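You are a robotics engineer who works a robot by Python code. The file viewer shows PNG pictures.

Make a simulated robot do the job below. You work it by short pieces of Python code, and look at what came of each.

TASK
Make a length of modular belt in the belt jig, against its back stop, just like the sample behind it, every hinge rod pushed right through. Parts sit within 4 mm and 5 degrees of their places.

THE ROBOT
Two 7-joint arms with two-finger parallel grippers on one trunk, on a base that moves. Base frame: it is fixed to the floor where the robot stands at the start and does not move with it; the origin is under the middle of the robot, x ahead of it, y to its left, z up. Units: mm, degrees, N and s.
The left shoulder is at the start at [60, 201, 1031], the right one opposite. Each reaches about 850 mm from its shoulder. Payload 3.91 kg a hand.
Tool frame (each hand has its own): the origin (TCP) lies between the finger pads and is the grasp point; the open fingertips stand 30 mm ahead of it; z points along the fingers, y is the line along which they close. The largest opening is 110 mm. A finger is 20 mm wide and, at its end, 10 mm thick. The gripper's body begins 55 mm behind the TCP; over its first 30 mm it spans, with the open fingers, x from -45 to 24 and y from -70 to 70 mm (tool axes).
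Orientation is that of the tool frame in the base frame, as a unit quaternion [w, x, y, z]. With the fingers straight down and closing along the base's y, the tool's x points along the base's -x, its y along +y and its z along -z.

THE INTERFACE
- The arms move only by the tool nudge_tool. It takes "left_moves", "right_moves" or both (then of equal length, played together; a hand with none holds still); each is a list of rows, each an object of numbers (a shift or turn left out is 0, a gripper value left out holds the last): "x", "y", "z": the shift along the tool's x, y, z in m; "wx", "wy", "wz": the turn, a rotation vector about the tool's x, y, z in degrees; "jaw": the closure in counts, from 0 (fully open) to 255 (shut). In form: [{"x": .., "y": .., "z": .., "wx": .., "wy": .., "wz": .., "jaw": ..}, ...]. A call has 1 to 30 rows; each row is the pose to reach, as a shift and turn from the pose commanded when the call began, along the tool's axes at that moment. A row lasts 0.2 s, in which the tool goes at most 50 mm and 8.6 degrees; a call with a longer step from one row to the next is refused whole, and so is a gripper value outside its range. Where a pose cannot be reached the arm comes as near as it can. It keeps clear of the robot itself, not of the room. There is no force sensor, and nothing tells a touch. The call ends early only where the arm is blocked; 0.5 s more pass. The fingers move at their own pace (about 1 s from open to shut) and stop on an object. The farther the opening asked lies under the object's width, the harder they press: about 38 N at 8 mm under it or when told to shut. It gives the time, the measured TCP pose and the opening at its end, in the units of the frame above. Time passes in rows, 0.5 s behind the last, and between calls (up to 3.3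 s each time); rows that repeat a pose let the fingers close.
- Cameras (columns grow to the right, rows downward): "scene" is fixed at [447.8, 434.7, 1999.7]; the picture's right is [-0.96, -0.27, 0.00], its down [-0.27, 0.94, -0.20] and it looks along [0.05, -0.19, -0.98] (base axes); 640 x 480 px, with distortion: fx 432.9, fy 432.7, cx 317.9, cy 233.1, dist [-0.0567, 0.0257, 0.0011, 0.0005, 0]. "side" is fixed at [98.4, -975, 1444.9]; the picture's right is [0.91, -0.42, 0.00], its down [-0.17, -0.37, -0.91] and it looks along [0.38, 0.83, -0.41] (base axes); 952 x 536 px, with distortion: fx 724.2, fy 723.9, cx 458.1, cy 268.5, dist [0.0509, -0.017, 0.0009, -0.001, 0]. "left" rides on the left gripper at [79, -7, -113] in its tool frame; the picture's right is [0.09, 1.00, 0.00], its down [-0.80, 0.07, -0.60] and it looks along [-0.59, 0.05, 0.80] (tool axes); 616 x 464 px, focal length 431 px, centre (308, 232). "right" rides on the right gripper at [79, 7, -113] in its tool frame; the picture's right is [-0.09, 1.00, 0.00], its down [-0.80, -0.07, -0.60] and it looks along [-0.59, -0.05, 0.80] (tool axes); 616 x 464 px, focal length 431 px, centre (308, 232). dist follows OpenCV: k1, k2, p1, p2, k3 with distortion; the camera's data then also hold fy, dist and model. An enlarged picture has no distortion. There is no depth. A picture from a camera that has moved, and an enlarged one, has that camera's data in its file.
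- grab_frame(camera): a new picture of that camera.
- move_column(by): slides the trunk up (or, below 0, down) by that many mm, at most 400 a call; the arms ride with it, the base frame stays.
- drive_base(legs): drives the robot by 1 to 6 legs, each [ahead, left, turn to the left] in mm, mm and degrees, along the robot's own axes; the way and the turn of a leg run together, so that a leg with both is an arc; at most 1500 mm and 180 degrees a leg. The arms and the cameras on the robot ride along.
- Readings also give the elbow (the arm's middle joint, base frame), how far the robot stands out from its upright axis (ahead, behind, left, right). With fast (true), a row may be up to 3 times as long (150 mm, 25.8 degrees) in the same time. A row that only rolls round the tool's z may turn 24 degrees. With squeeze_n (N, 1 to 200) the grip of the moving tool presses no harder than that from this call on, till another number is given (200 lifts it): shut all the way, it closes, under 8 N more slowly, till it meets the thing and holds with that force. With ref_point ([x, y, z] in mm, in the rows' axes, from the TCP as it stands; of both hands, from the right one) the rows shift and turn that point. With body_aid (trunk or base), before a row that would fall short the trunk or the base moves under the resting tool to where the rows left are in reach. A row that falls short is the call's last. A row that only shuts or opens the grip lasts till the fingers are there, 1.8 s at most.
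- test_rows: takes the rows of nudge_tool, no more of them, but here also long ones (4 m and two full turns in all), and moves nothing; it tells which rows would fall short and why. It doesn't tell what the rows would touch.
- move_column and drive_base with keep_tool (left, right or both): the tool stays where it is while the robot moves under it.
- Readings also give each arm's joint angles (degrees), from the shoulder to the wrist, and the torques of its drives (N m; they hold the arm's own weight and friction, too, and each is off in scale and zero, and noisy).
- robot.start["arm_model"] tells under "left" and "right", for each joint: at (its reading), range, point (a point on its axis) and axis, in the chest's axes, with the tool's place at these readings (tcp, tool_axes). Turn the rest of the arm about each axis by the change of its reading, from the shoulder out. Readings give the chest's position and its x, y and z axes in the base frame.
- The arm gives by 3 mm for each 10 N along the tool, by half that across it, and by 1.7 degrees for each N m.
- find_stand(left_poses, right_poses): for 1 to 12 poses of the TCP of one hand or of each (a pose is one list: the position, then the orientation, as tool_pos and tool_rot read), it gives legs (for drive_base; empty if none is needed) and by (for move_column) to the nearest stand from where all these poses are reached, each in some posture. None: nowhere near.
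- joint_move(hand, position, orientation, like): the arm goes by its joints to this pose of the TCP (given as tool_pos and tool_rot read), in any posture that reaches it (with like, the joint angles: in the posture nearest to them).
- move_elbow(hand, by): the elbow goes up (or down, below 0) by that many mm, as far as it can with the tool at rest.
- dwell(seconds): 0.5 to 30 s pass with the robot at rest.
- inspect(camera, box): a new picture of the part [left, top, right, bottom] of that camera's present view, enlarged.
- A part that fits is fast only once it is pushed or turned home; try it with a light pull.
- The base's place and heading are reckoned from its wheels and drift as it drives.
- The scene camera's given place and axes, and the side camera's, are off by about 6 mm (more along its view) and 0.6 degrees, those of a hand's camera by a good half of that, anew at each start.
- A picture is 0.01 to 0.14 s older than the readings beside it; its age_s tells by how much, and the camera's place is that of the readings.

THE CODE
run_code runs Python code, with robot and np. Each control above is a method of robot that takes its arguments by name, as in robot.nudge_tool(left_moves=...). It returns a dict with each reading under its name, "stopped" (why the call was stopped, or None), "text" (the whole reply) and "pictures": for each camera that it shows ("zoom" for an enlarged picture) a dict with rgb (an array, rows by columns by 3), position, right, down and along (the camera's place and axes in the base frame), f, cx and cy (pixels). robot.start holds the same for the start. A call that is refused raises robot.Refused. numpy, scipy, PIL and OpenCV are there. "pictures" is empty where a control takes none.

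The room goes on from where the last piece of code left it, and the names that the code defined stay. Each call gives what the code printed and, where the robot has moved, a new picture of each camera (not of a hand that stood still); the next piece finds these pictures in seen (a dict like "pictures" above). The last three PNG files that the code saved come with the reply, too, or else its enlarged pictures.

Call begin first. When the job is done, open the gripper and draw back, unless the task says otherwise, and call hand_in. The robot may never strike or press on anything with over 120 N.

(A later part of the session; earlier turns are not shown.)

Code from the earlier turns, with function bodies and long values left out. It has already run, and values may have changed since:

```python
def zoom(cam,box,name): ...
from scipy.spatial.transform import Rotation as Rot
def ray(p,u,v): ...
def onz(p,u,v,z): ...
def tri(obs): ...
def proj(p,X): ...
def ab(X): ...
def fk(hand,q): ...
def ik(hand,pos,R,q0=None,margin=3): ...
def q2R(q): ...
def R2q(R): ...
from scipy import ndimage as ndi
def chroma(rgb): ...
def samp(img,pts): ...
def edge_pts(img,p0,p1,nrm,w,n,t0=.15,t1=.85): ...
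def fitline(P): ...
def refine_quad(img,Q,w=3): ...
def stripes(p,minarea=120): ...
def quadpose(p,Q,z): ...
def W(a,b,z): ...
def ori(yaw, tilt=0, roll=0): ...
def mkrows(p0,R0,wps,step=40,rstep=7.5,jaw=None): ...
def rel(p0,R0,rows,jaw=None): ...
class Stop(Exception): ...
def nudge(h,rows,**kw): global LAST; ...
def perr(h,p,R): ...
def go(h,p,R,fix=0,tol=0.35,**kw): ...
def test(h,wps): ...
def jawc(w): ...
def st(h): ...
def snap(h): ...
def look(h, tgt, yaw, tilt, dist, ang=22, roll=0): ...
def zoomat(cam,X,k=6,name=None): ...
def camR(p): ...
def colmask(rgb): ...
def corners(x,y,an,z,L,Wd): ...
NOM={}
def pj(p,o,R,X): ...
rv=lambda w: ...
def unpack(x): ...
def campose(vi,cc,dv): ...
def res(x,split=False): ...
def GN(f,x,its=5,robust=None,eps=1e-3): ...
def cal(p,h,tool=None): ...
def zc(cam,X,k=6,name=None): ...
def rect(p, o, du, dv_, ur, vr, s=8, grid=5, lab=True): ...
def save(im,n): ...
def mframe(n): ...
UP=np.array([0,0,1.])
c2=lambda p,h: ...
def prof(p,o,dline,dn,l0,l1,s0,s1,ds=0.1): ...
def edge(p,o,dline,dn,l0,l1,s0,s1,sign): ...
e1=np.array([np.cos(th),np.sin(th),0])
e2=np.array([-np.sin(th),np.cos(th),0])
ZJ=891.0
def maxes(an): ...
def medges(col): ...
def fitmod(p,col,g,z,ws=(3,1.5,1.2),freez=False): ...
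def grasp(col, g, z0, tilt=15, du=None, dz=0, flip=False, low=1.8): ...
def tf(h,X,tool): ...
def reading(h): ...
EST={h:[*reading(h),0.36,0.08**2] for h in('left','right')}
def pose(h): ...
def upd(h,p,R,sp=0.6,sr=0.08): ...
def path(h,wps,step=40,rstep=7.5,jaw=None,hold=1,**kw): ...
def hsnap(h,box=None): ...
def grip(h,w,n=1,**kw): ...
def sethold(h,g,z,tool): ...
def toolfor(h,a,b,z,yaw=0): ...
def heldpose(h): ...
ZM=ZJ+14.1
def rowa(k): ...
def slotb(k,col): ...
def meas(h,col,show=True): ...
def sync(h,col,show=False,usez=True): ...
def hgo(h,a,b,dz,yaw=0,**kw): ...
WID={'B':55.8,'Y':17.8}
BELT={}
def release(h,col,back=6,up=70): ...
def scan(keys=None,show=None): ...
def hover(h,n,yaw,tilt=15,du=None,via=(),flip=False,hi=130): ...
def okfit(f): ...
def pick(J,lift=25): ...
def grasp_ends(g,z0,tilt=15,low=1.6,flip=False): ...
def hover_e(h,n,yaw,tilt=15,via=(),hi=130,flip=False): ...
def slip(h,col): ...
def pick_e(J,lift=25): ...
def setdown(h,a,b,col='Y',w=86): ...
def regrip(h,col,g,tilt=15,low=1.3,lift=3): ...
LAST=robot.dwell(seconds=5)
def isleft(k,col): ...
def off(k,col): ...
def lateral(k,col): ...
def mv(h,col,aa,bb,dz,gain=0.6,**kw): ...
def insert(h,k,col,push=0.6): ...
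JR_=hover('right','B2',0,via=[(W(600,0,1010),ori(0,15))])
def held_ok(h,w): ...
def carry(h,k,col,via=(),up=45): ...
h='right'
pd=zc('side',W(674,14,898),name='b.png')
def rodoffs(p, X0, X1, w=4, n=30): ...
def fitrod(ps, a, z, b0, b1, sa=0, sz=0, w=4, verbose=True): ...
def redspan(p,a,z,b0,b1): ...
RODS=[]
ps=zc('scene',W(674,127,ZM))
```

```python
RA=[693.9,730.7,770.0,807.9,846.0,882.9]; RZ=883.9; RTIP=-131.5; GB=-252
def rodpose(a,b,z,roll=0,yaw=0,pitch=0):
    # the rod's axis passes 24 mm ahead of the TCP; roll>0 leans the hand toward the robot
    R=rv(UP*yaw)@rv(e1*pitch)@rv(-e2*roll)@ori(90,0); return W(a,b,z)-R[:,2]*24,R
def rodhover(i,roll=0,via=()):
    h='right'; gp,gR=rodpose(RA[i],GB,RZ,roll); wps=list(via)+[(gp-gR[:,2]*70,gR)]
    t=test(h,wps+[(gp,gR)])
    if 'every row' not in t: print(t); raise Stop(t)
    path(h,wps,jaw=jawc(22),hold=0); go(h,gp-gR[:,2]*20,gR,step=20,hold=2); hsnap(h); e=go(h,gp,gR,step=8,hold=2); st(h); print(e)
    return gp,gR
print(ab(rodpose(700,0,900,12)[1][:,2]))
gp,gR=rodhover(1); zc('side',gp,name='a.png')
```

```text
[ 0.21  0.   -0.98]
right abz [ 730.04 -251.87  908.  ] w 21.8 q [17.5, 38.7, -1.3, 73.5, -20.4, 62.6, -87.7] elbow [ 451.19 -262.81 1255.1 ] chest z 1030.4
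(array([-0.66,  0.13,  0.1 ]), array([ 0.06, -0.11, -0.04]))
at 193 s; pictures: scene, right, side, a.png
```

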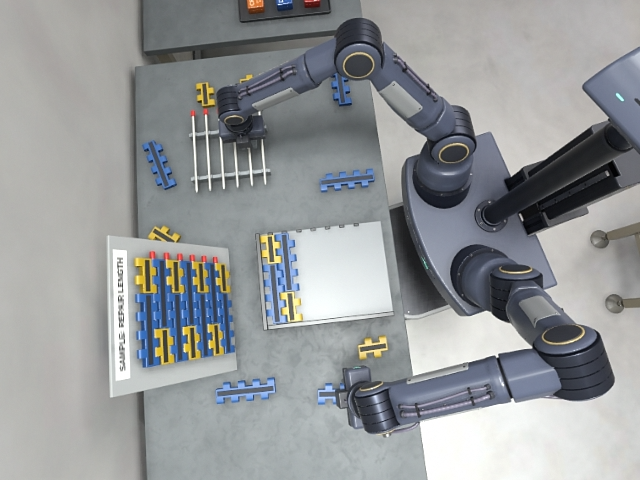

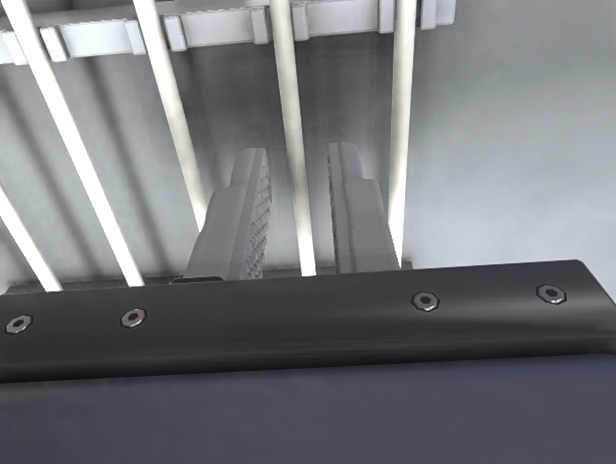

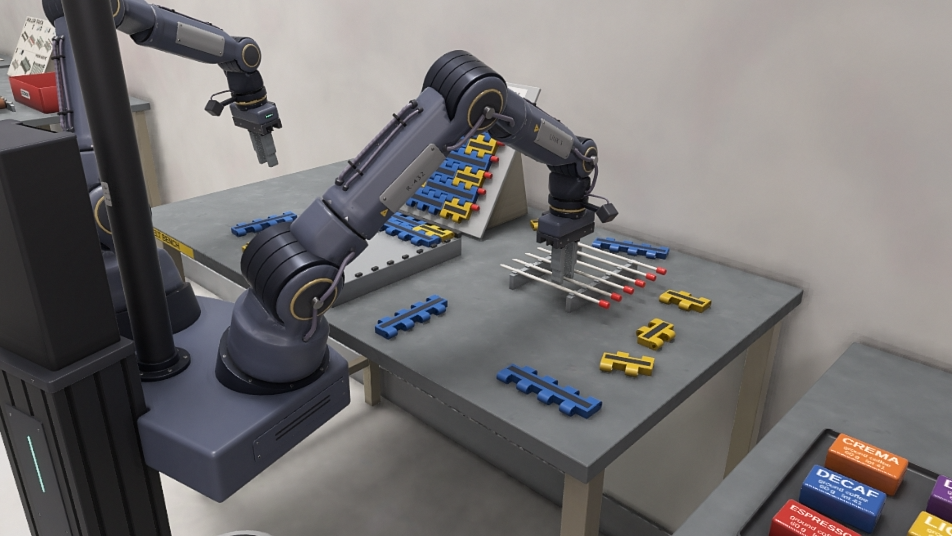

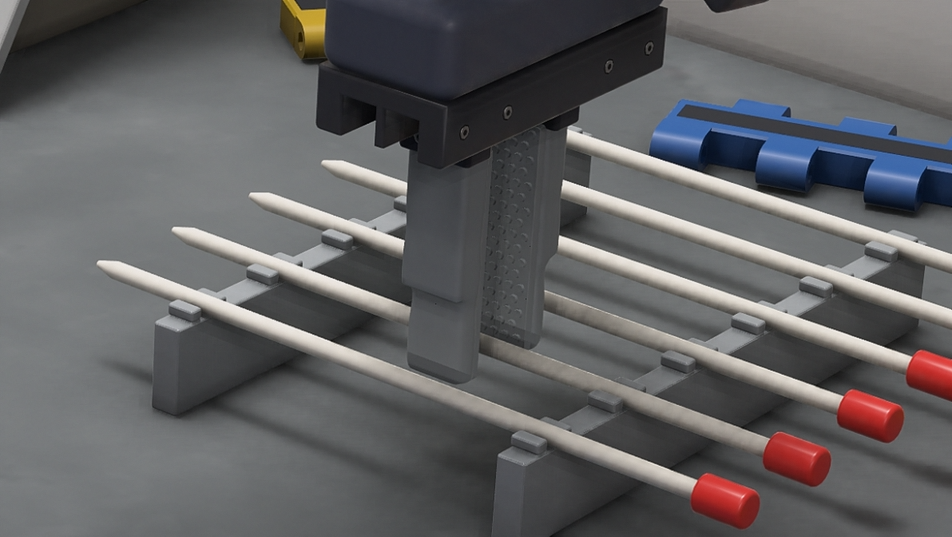

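```python
h='right'
def rodgrip(i):
    global RODH
    w=grip(h,0,2); print('  rod width',w); assert 2.5<w<8
    hsnap(h); tp,tR=pose(h); c=W(RA[i],tp@e2,RZ); ct=tR.T@(c-tp); ct[1]=0
    d=tR.T@e2; d[1]=0; d/=np.linalg.norm(d); RODH=dict(tip=ct+d*(RTIP-tp@e2),d=d); print('  rod in tool',RODH)
    go(h,tp+UP*35,tR,step=8,hold=0)
def rodtool(a,b,z,roll=0):
    # tool pose that puts the tip at (a,b,z) with the rod along e2
    R=rodpose(0,0,0,roll)[1]; d=R@RODH['d']; ax=np.cross(d,e2); R=Rot.from_rotvec(ax).as_matrix()@R
    return W(a,b,z)-R@RODH['tip'],R
def rodmeas(show=False,back=(8,95)):
    hsnap(h); tp,tR=pose(h); T=ab(tp+tR@RODH['tip']); d=ab(tR@RODH['d']); Xm=W(T[0],T[1]-40,T[2])
    ps=[zc('scene',Xm,name='a.png' if show else None),zc('side',Xm,name='b.png' if show else None)]
    b0=min(T[1]-back[0],-3); r=fitrod(ps,T[0],T[2],b0,T[1]-back[1],d[0],d[2])
    x,cnt=r; x=x.copy(); x[0]+=x[2]*(T[1]-b0); x[1]+=x[3]*(T[1]-b0)
    print('  pred tip',T,'yaw/pitch',np.degrees([d[0],d[2]]),'meas tip a,z',x[:2]); return T,x,cnt,ps
def hole(k):
    g=BELT[(k+1,'B' if k%2 else 'Y')]; return g[0]+19,ZJ+6.95
rodgrip(1); ha,hz=hole(1); print(ha,hz)
path(h,[rodtool(ha,-60,hz+20),rodtool(ha,-12,hz)],step=20,hold=2); T,x,cnt,ps=rodmeas(True); st(h)
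```

```text
rod width 4.5
  rod in tool {'tip': array([-120.5 ,    0.  ,   24.08]), 'd': array([-1.,  0.,  0.])}
674.239837720478 897.95
  rod a 674.61 z 898.17 yaw 0.06 pitch -0.43 [30, 23] dia [5.8, 5.4]
  pred tip [675.02 -11.3  898.41] yaw/pitch [0.11 0.03] meas tip a,z [674.62 898.11]
right abz [ 674.79 -131.82  922.4 ] w 4.5 q [3.9, 33.0, -0.4, 89.6, -23.5, 58.0, -69.3] elbow [ 425.64 -228.88 1292.7 ] chest z 1030.4
at 198 s; pictures: scene, right, side, a.png, b.png
```

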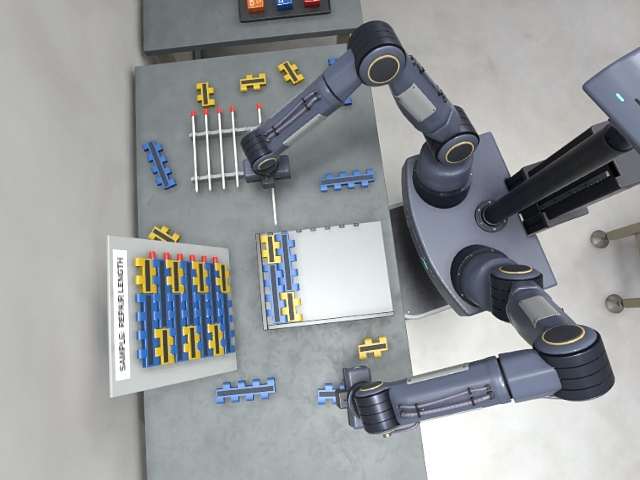

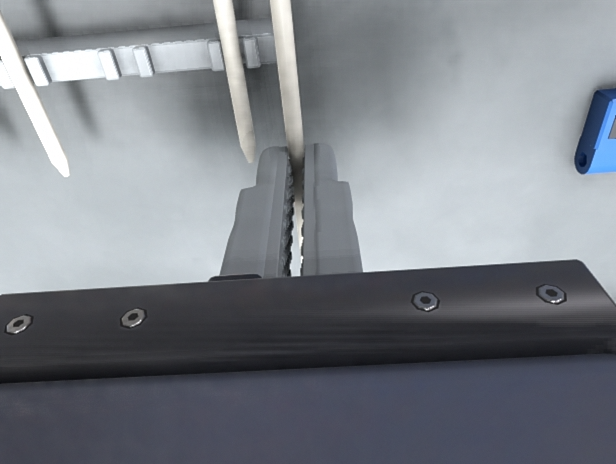

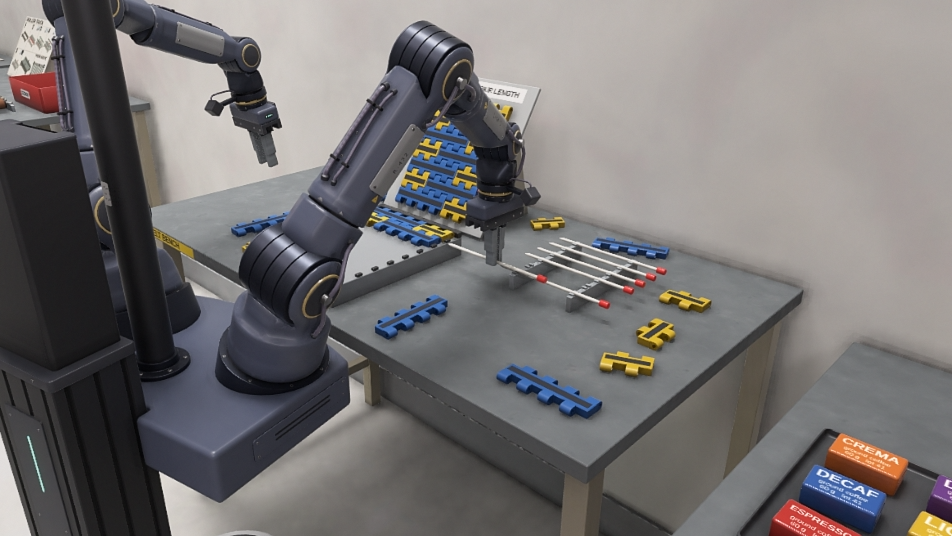

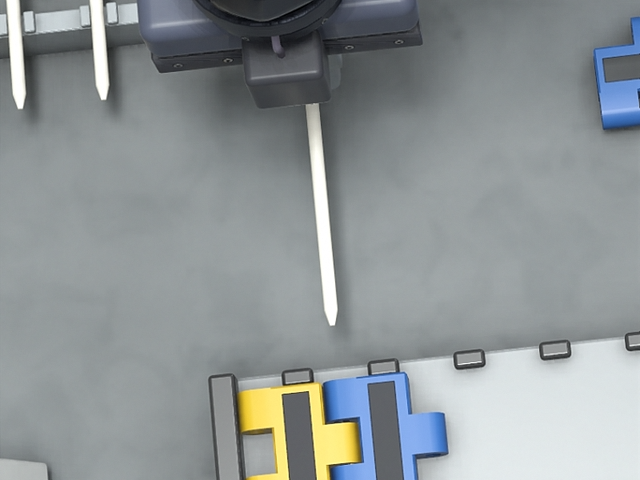

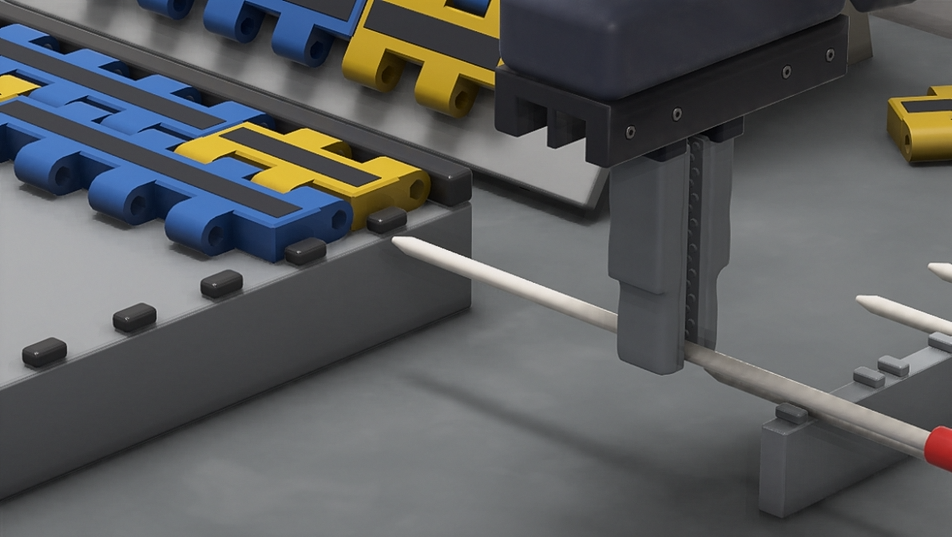

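```python
def rodfeed(k,x,T,roll=0,steps=(20,38,62,86,108)):
    ha,hz=hole(k); E=EST[h]; E[0]=E[0]+0.7*W(x[0]-T[0],0,x[1]-T[2]); base=None
    for b in steps:
        tp,tR=rodtool(ha-0.15,b,hz+0.1,roll); go(h,tp,tR,step=5,hold=2); hsnap(h)
        e=perr(h,tp,tR); print('  tip b',b,'err',e[0],e[1],'read',ab(reading(h)[0]-tp))
        if e[0][1]<-2.0:
            go(h,tp-e2*10,tR,step=5); raise Stop('rod lags')
        E=EST[h]; E[0]=tp+0.4*(E[0]-tp); E[1]=Rot.from_rotvec(0.4*Rot.from_matrix(E[1]@tR.T).as_rotvec()).as_matrix()@tR
rodfeed(1,x,T,steps=(20,38))
zc('side',W(674,-10,898),name='b.png'); scan(show=(650,60))
```

```text
tip b 20 err [ 0.01  0.03 -0.21] [-0.01 -0.02 -0.03] read [ 0.14  0.92 -0.6 ]
  tip b 38 err [-0.36 -0.29  0.33] [ 0.01 -0.06 -0.04] read [-1.26  0.04  0.8 ]
(1, 'B') (array([-0.13, -0.26,  0.  ]), [140, 12, 12])
(1, 'Y') (array([-0.17, -0.17,  0.01]), [64, 12, 12])
(2, 'Y') (array([ 0.28, -0.43, -0.06]), [64, 12, 12])
(2, 'B') (array([ 0.24, -0.51, -0.  ]), [140, 12, 12])
at 201 s; pictures: scene, right, side, b.png, a.png
```

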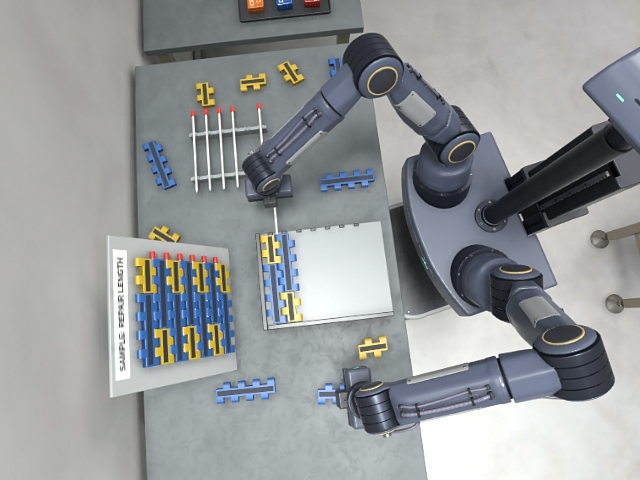

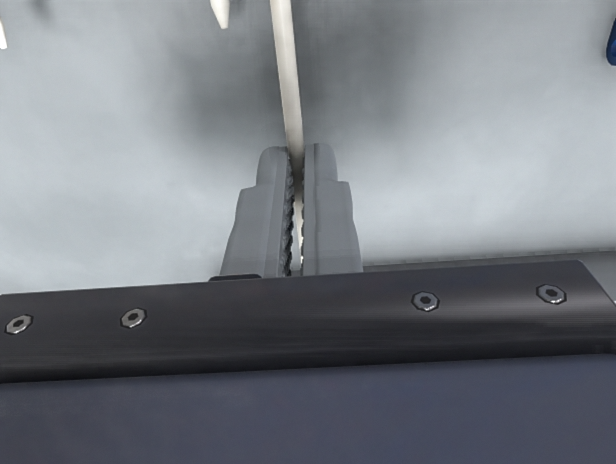

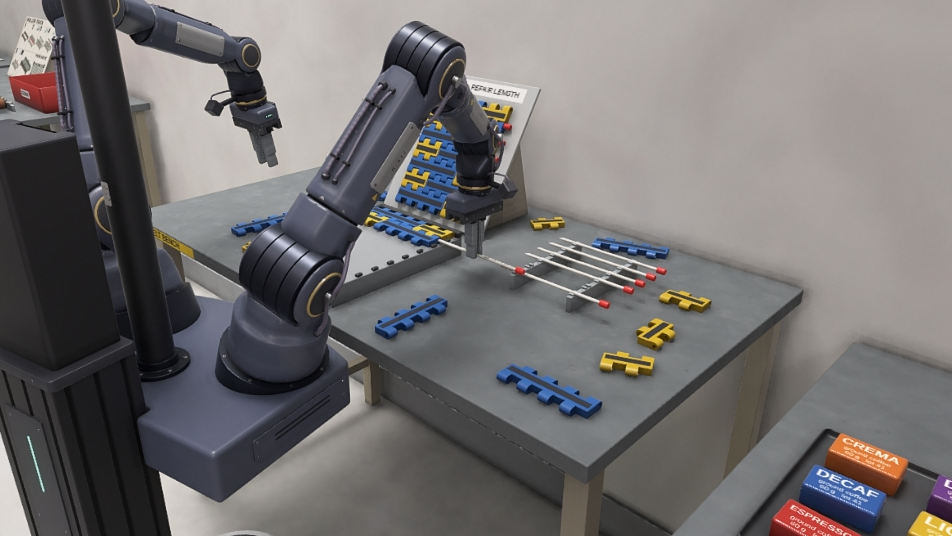

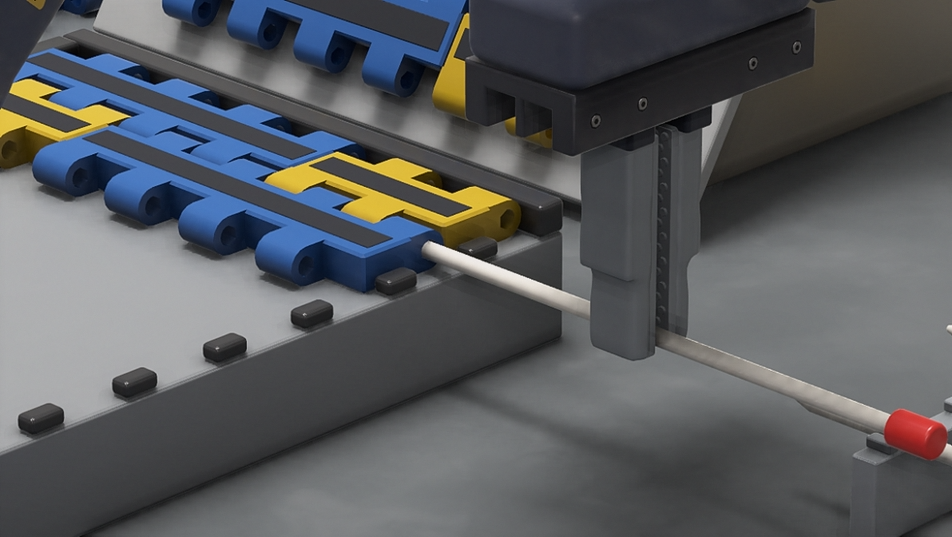

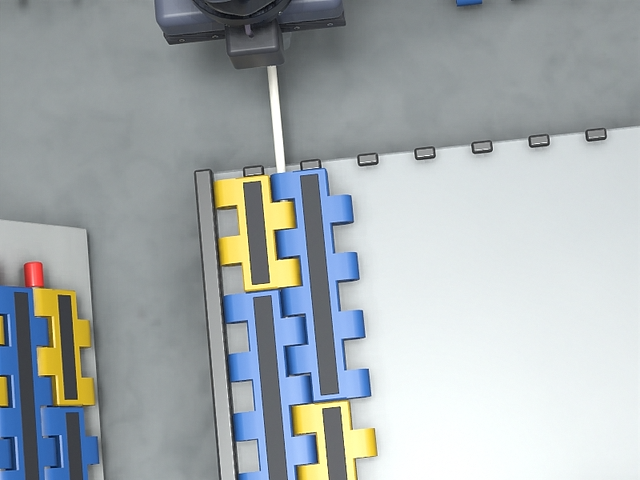

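```python
def feed2(k,roll,steps):
    rodfeed(k,[0,0],[0,0,0],roll,steps)
feed2(1,0,(62,86,108))
def rodswap(k,roll=0):
    ha,hz=hole(k); grip(h,20,2); tp,tR=pose(h); go(h,tp+UP*24,tR,step=10,hold=0)
    pp,pR=rodpose(ha,108-243.5-10-10,hz+1.0,0)
    go(h,pp+UP*24,pR,step=30,jaw=255,hold=3); hsnap(h)
    pd=zc('side',W(ha,-110,hz),name='b.png'); r=redspan(pd,ha,hz-1,-160,-95); print('  head (side)',r,'w',LAST['right_gripper_width'])
    go(h,pp,pR,step=8,hold=2)
rodswap(1); zc('side',W(674,-90,898),name='b.png'); scan(show=(650,30))
```

```text
tip b 62 err [-0.31  0.42  0.25] [-0.   -0.04 -0.05] read [-0.83  1.29  0.8 ]
  tip b 86 err [ 0.37 -0.04 -0.27] [-0.   -0.05 -0.09] read [ 0.65  0.15 -1.  ]
  tip b 108 err [-0.16 -0.19 -0.21] [-0.01 -0.06 -0.06] read [-1.7  -0.31 -1.4 ]
  head (side) (np.float64(-132.8), np.float64(-114.9)) w 0.2
(1, 'B') (array([-0.13, -0.25,  0.  ]), [140, 12, 12])
(1, 'Y') (array([-0.22, -0.08, -0.02]), [64, 12, 12])
(2, 'Y') (array([ 0.28, -0.44, -0.07]), [64, 12, 12])
(2, 'B') (array([ 0.12, -0.51, -0.08]), [140, 12, 12])
at 210 s; pictures: scene, right, side, b.png, a.png
```

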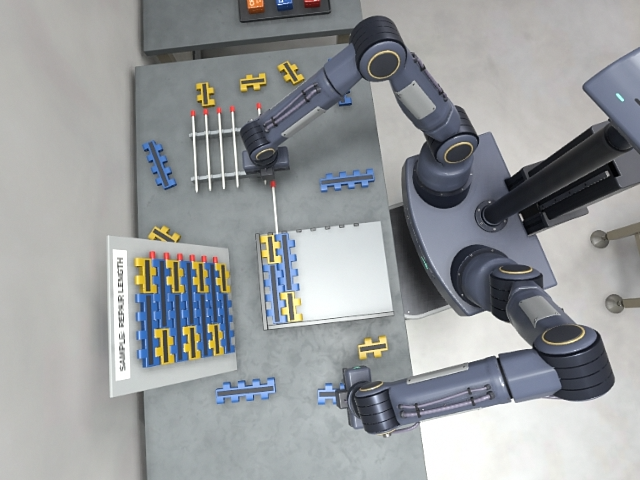

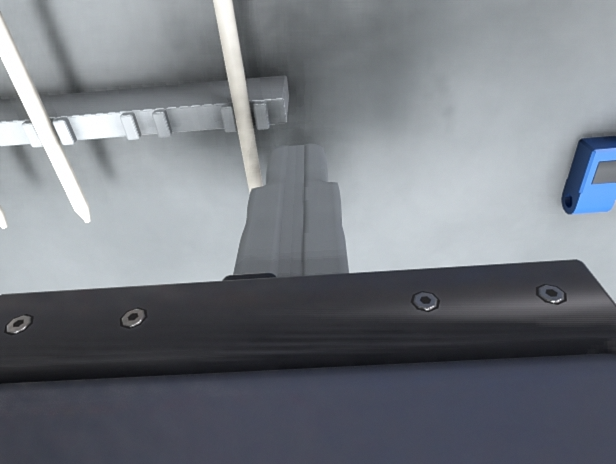

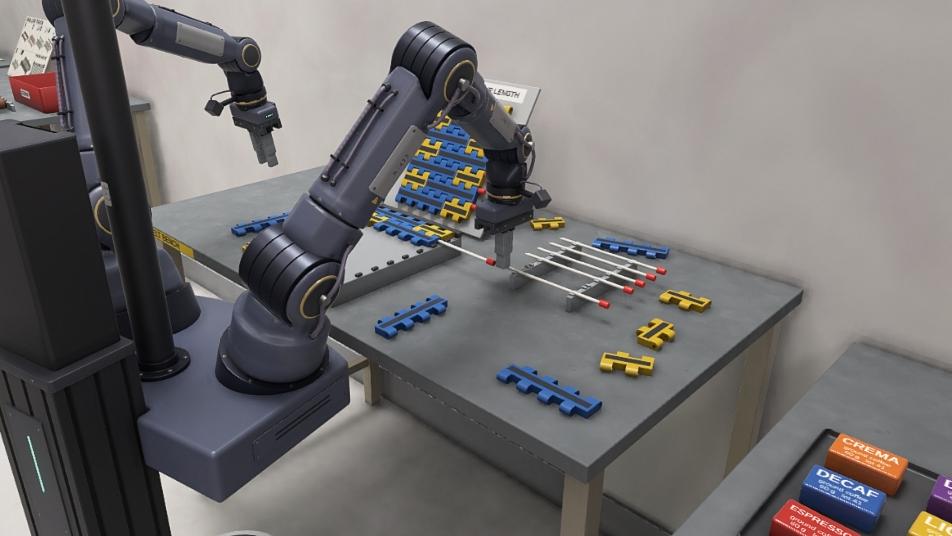

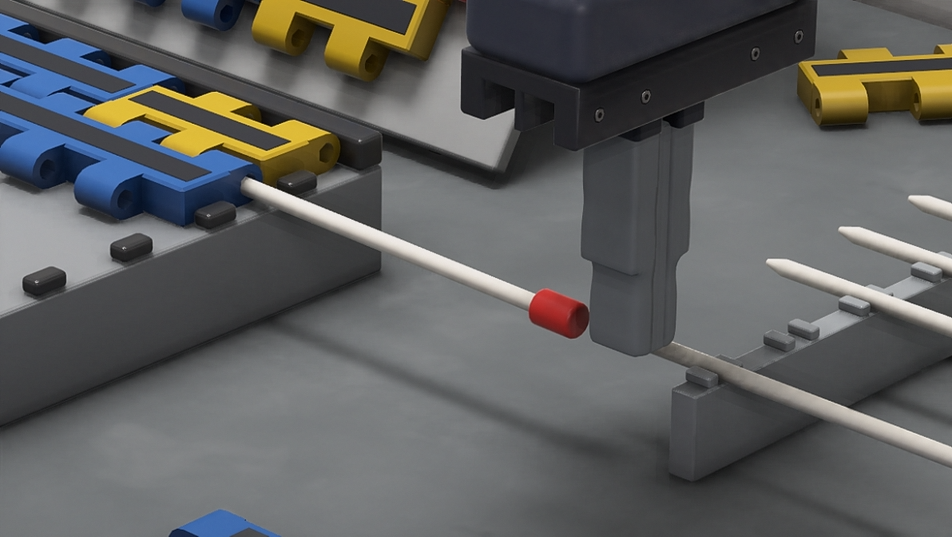

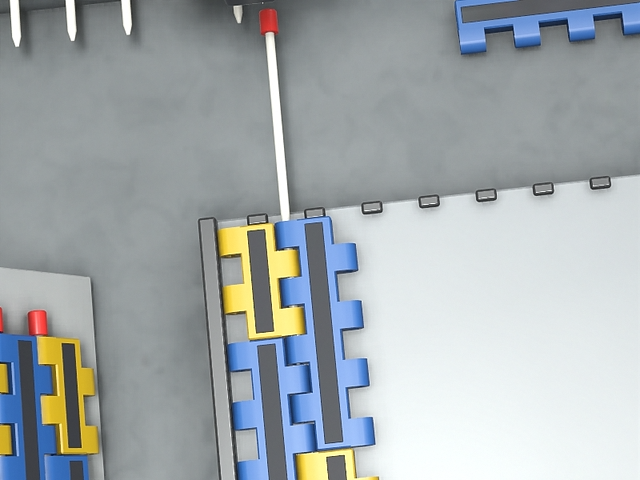

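```python
def rodpush(k,steps,lim=2.2,step=5):
    ha,hz=hole(k)
    for b in steps:
        tp,tR=rodpose(ha,b,hz+1.0,0); go(h,tp,tR,step=step,hold=2); pc=hsnap(h); e=perr(h,tp,tR); print('  push b',b,'err',e[0],'read',ab(reading(h)[0]-tp))
        if e[0][1]<-lim: go(h,tp-e2*12,tR,step=5); raise Stop('push lags')
        E=EST[h]; E[0]=tp+0.4*(E[0]-tp)
rodpush(1,(-130,-110,-90,-70,-52,-35,-20.5)); zc('side',W(674,10,898),name='b.png'); scan(show=(650,100))
```

```text
push b -130 err [ 0.49 -0.28  0.88] read [1.13 0.42 0.85]
  push b -110 err [-0.1  -0.53  0.66] read [-0.32 -0.81  0.45]
  push b -90 err [ 0.05 -0.66  0.36] read [ 0.19 -1.24  0.55]
  push b -70 err [-0.23 -0.22  0.42] read [-0.05 -1.14  0.75]
  push b -52 err [ 0.33 -0.32  0.43] read [ 0.88 -0.62  1.45]
  push b -35 err [-0.33  0.32  0.6 ] read [-1.3   1.24  1.55]
  push b -20.5 err [ 0.32 -0.14  0.23] read [-0.01  0.22  0.65]
(1, 'B') (array([-0.29,  0.41, -0.17]), [140, 12, 12])
(1, 'Y') (array([-0.23, -0.09, -0.03]), [64, 12, 12])
(2, 'Y') (array([0.14, 0.21, 0.03]), [64, 12, 12])
(2, 'B') (array([-0.23,  0.91,  0.19]), [140, 12, 12])
at 221 s; pictures: scene, right, side, b.png, a.png
```

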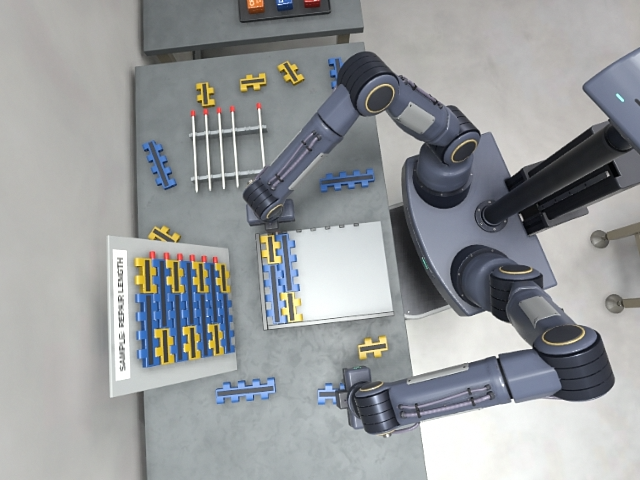

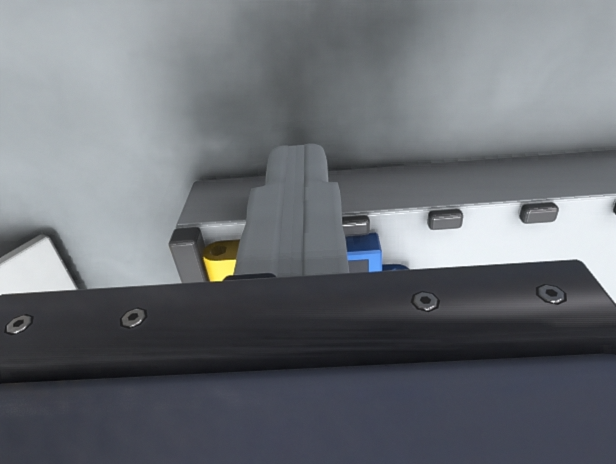

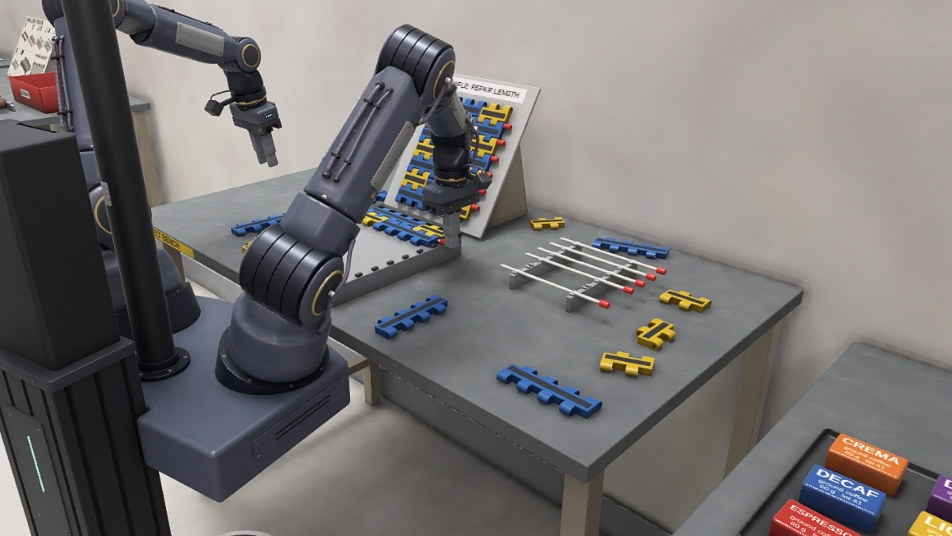

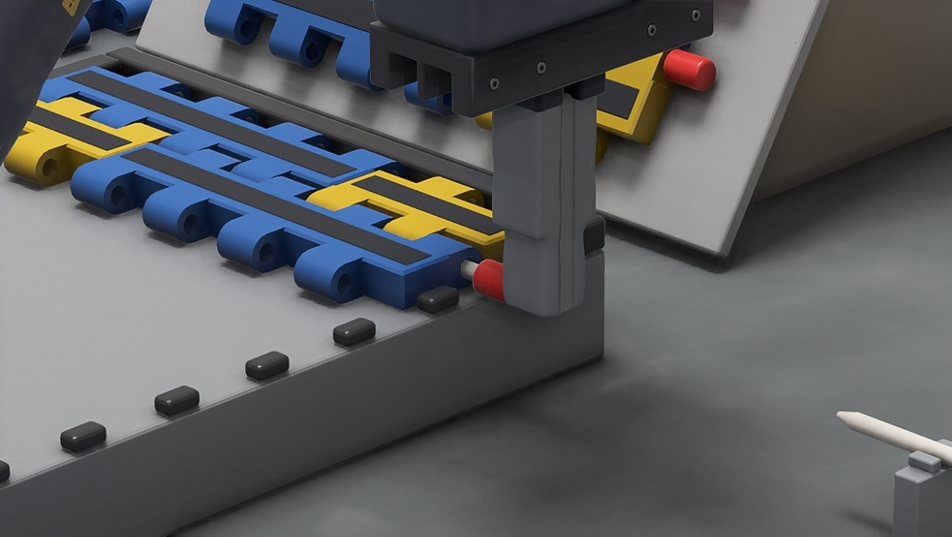

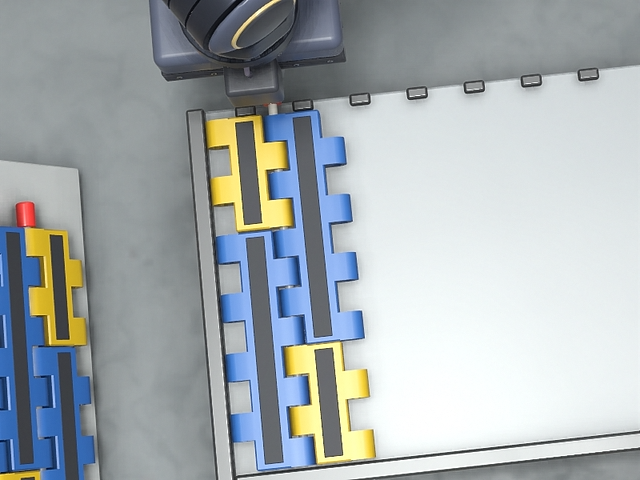

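```python
rodpush(1,(-15,-12.5,-10.3),lim=4,step=2)
def rodleave():
    tp,tR=pose(h); go(h,tp-e2*14,tR,step=6,hold=0); go(h,tp-e2*110+UP*70,tR,step=30,hold=0)
rodleave(); scan()
def headgap(k,show=True):
    ha,hz=hole(k); ps=zc('scene',W(ha,15,hz)); r=redspan(ps,ha,hz,-40,30); key=(k+1,'B' if k%2 else 'Y'); end=BELT[key][1]-(75.6 if key[1]=='B' else 37.6)
    print('  rod',k,'head',r,'belt edge',round(end,1),'head end to edge',round(end-r[0],1))
    if show: save(rect(ps,W(0,0,hz),-e2,e1,(-50,20),(ha-30,ha+30),s=10,grid=5),'a.png'); zc('side',W(ha,10,hz),name='b.png')
headgap(1)
ps=zc('scene',W(674,235,898)); save(rect(ps,W(0,0,898),-e2,e1,(-260,-190),(644,704),s=10,grid=0),'c.png')
```

```text
push b -15 err [-0.23 -0.29  0.38] read [-0.7  -0.82  1.25]
  push b -12.5 err [ 0.09 -0.26  0.26] read [ 0.37 -1.06  0.45]
  push b -10.3 err [ 0.19 -0.13 -0.17] read [ 0.32 -0.84 -0.65]
(1, 'B') (array([-0.3 ,  0.43, -0.17]), [140, 12, 12])
(1, 'Y') (array([-0.26,  0.29, -0.18]), [64, 12, 12])
(2, 'Y') (array([0.01, 1.  , 0.25]), [64, 12, 12])
(2, 'B') (array([-0.24,  1.75,  0.26]), [140, 12, 12])
  rod 1 head (np.float64(-0.4), np.float64(13.7)) belt edge 15.2 head end to edge 15.6
at 226 s; pictures: scene, right, side, a.png, b.png, c.png
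```

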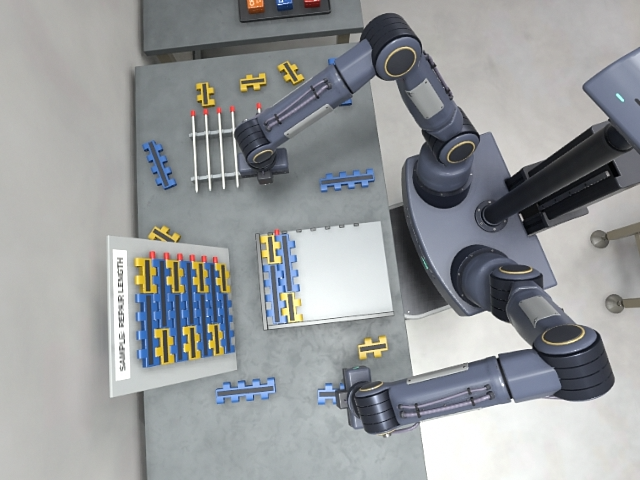

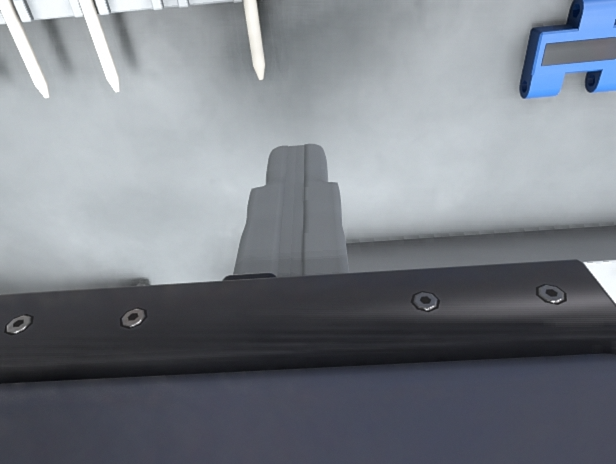

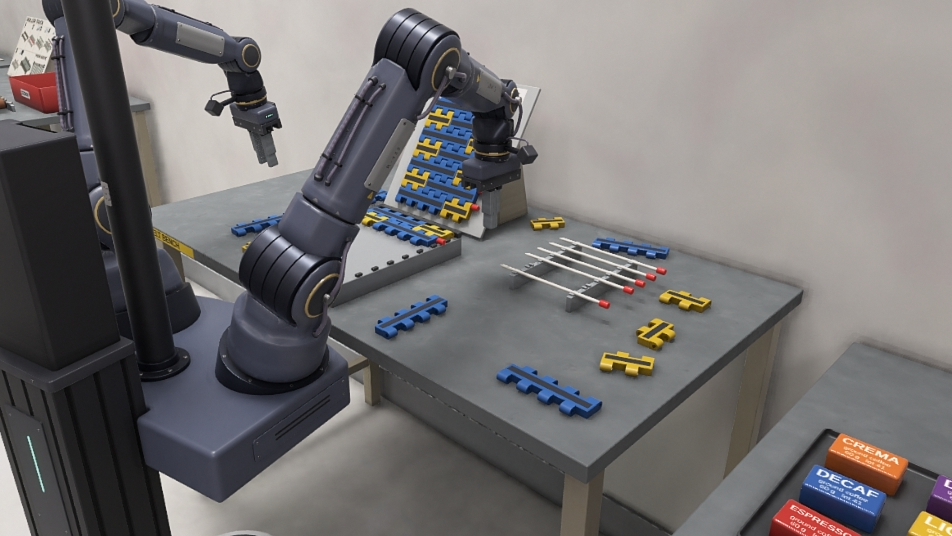

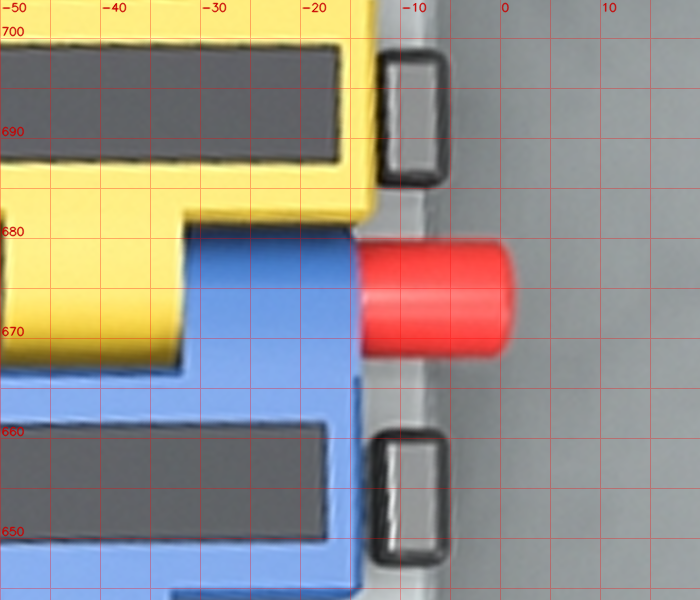

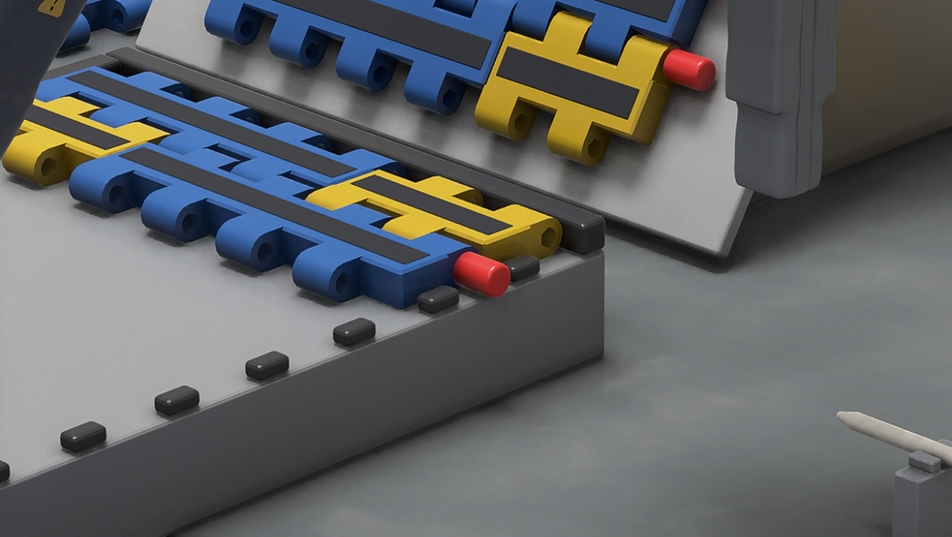

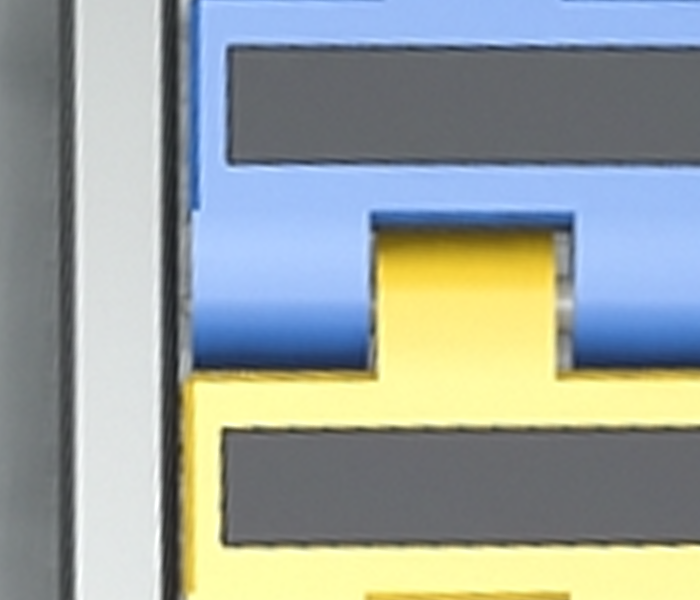

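```python
ha,hz=hole(1); tp,tR=rodpose(ha,-22,hz+1,0); path(h,[(tp+UP*25,tR),(tp,tR)],step=25,hold=2); hsnap(h)
def seat(k,bs=(-11,-7.0)):
    ha,hz=hole(k); t0=np.array(LAST['right_joint torques']); p0,R0=pose(h)
    for b in bs:
        tp,tR=rodpose(ha,b,hz+1.0,0); go(h,tp,tR,step=2.5,hold=2); pc=robot.grab_frame(camera=h)['pictures'][h]; Rc=camR(pc)@NOM[h][1].T
        print('  seat b',b,'read',ab(reading(h)[0]-tp),'cam',ab(pc['position']-Rc@NOM[h][0]-tp),'rot',np.degrees(ab(Rot.from_matrix(reading(h)[1]@tR.T).as_rotvec())),'dtorque',np.array(LAST['right_joint torques'])-t0)
        EST[h][0],EST[h][1]=tp,tR
seat(1); rodleave(); scan(); headgap(1)
```

```text
seat b -11 read [-1.15  0.48  0.35] cam [ 0.2  -0.18  0.51] rot [-0.19 -0.13 -0.24] dtorque [-0.09  0.25 -0.08 -0.17 -0.04  0.04  0.08]
  seat b -7.0 read [ 0.04 -3.8  -0.65] cam [ 1.56 -1.35 -0.28] rot [-0.06  0.1  -0.24] dtorque [-1.92  0.68  2.48 -0.37  0.57 -0.62  0.04]
(1, 'B') (array([-0.35,  0.99, -0.22]), [140, 12, 12])
(1, 'Y') (array([-0.23,  0.91, -0.  ]), [64, 12, 12])
(2, 'Y') (array([-0.1 ,  1.47,  0.16]), [64, 12, 12])
(2, 'B') (array([-0.29,  2.2 ,  0.34]), [140, 12, 12])
  rod 1 head (np.float64(0.1), np.float64(14.2)) belt edge 15.6 head end to edge 15.5
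at 232 s; pictures: scene, right, side, a.png, b.png
```

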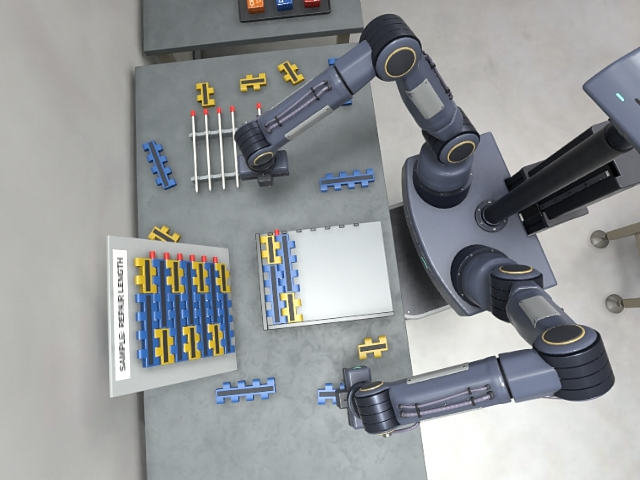

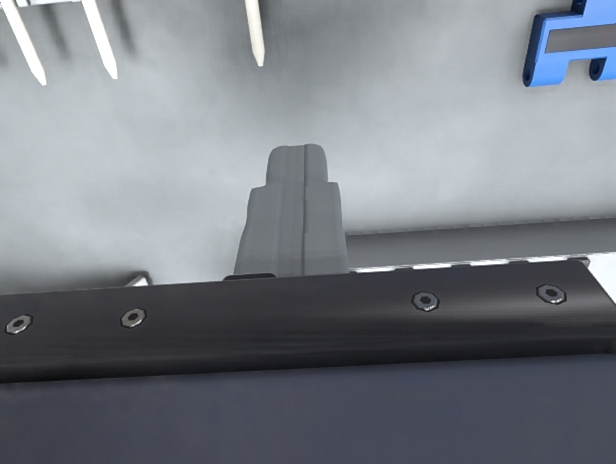

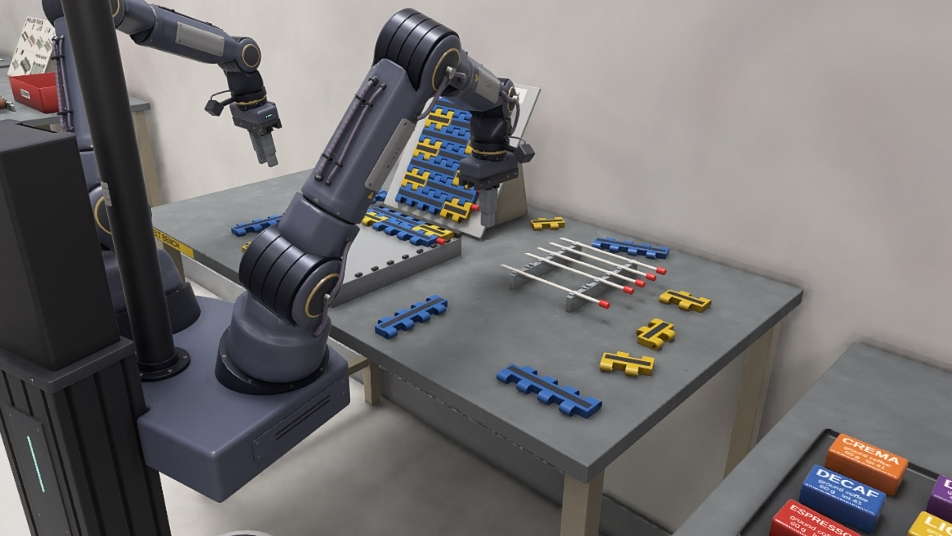

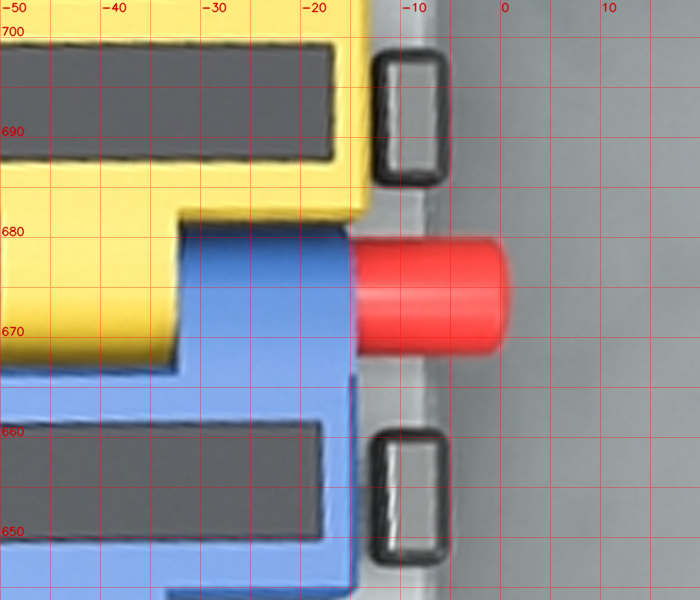

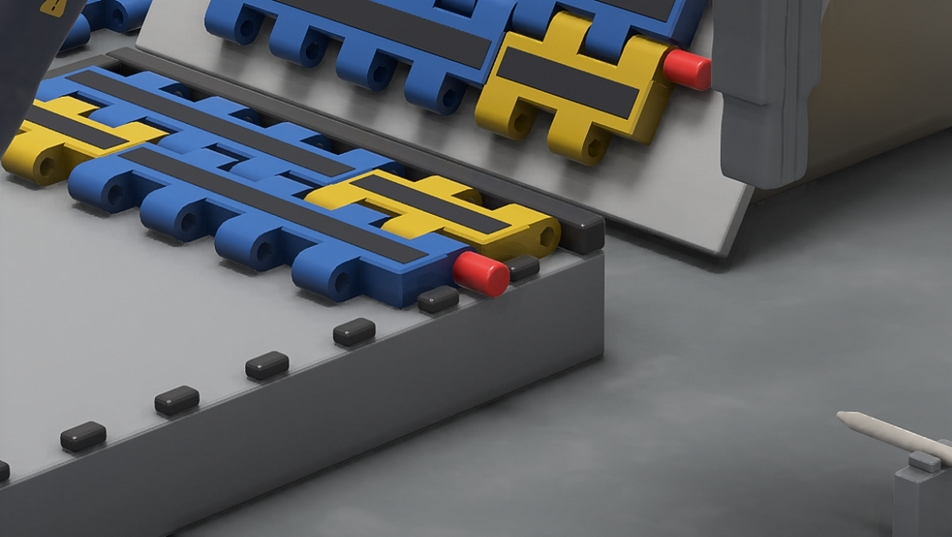

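```python
FENCE=1.5
def lateral(k,col):
    lo,hi=-3,4; other='B' if col=='Y' else 'Y'
    for c in(['B'] if col=='Y' else ['B','Y']):
        lo=max(lo,off(k-1,c)-1.2); hi=min(hi,off(k-1,c)+1.2)
    if isleft(k,col):
        o=(lo+min(hi,FENCE))/2
        if hi>FENCE+0.2: o=min(max(o,lo+1.0),FENCE+0.5)
    else:
        lo=max(lo,-1.7)
        if (k,other) in BELT: hi=min(hi,off(k,other)+0.75+0.4)
        o=(lo+hi)/2
    print('  lateral range',round(lo,2),round(hi,2),'aim',round(o,2)); return slotb(k,col)+o
def insert(h,k,col,push=0.6):
    b=lateral(k,col); left=isleft(k,col); bmax=slotb(k,col)+FENCE if left else 999
    a=np.mean([BELT[(k-1,c)][0] for c in(['B'] if col=='Y' else ['B','Y'])])-38
    a0=a-(18.5 if left else 27); bs=b+(-3.5 if left else 3.0); gn=0.6 if b<bmax-0.2 else 0.3
    mv(h,col,a0-1,bs,2.5,gain=0.9,step=12,hold=2)
    for att in range(3):
        for i in range(4):
            g=mv(h,col,a0,b,1.2,gain=gn,step=3,hold=2)
            if abs(g[1]-min(b,bmax))<0.42 and abs(g[2]-90)<0.5: break
        good=True
        for aa in([a-10.5] if left else [a-19.5,a-10.5]):
            g=mv(h,col,aa,b,1.0,gain=gn,step=3,hold=2)
            if g[0]<aa-1.7 or abs(g[2]-90)>1.5: good=False; print('  lagging, back off'); break
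        if good: break
    else: raise Stop('no mesh')
    g=mv(h,col,a-1.5,min(b,bmax),0.7,step=3.5,hold=2)
    if g[0]<a-3.4: hgo(h,a0,b,1.2,step=5); raise Stop('lag at the end')
    g=mv(h,col,a+push,min(b,bmax),-0.2,step=2,hold=2); return g
JR_=hover_e('right','Y3',24,tilt=15,via=[(W(620,-300,1000),ori(55,8))])
JL=hover('left','B7',85)
```

```text
right abz [ 588.68 -477.84  914.89] w 85.1 q [43.3, 22.1, -16.1, 87.3, 12.0, 49.6, -77.2] elbow [ 352.04 -325.35 1291.8 ] chest z 1031.3
Y3 [ 594.1  -475.3   113.72] (array([ 593.7 , -476.31,  113.78]), [64, 12, 12], 0.05)
left abz [523.8  403.88 916.07] w 65.8 q [-26.7, 33.5, -36.4, 102.8, -21.9, 43.9, 83.0] elbow [ 294.74  291.7  1327.5 ] chest z 1031.7
B7 [536.65 434.24  -5.24] (array([537.99, 434.35,  -5.15]), [99, 12, 0], 0.1)
at 240 s; pictures: scene, right, left, side
```

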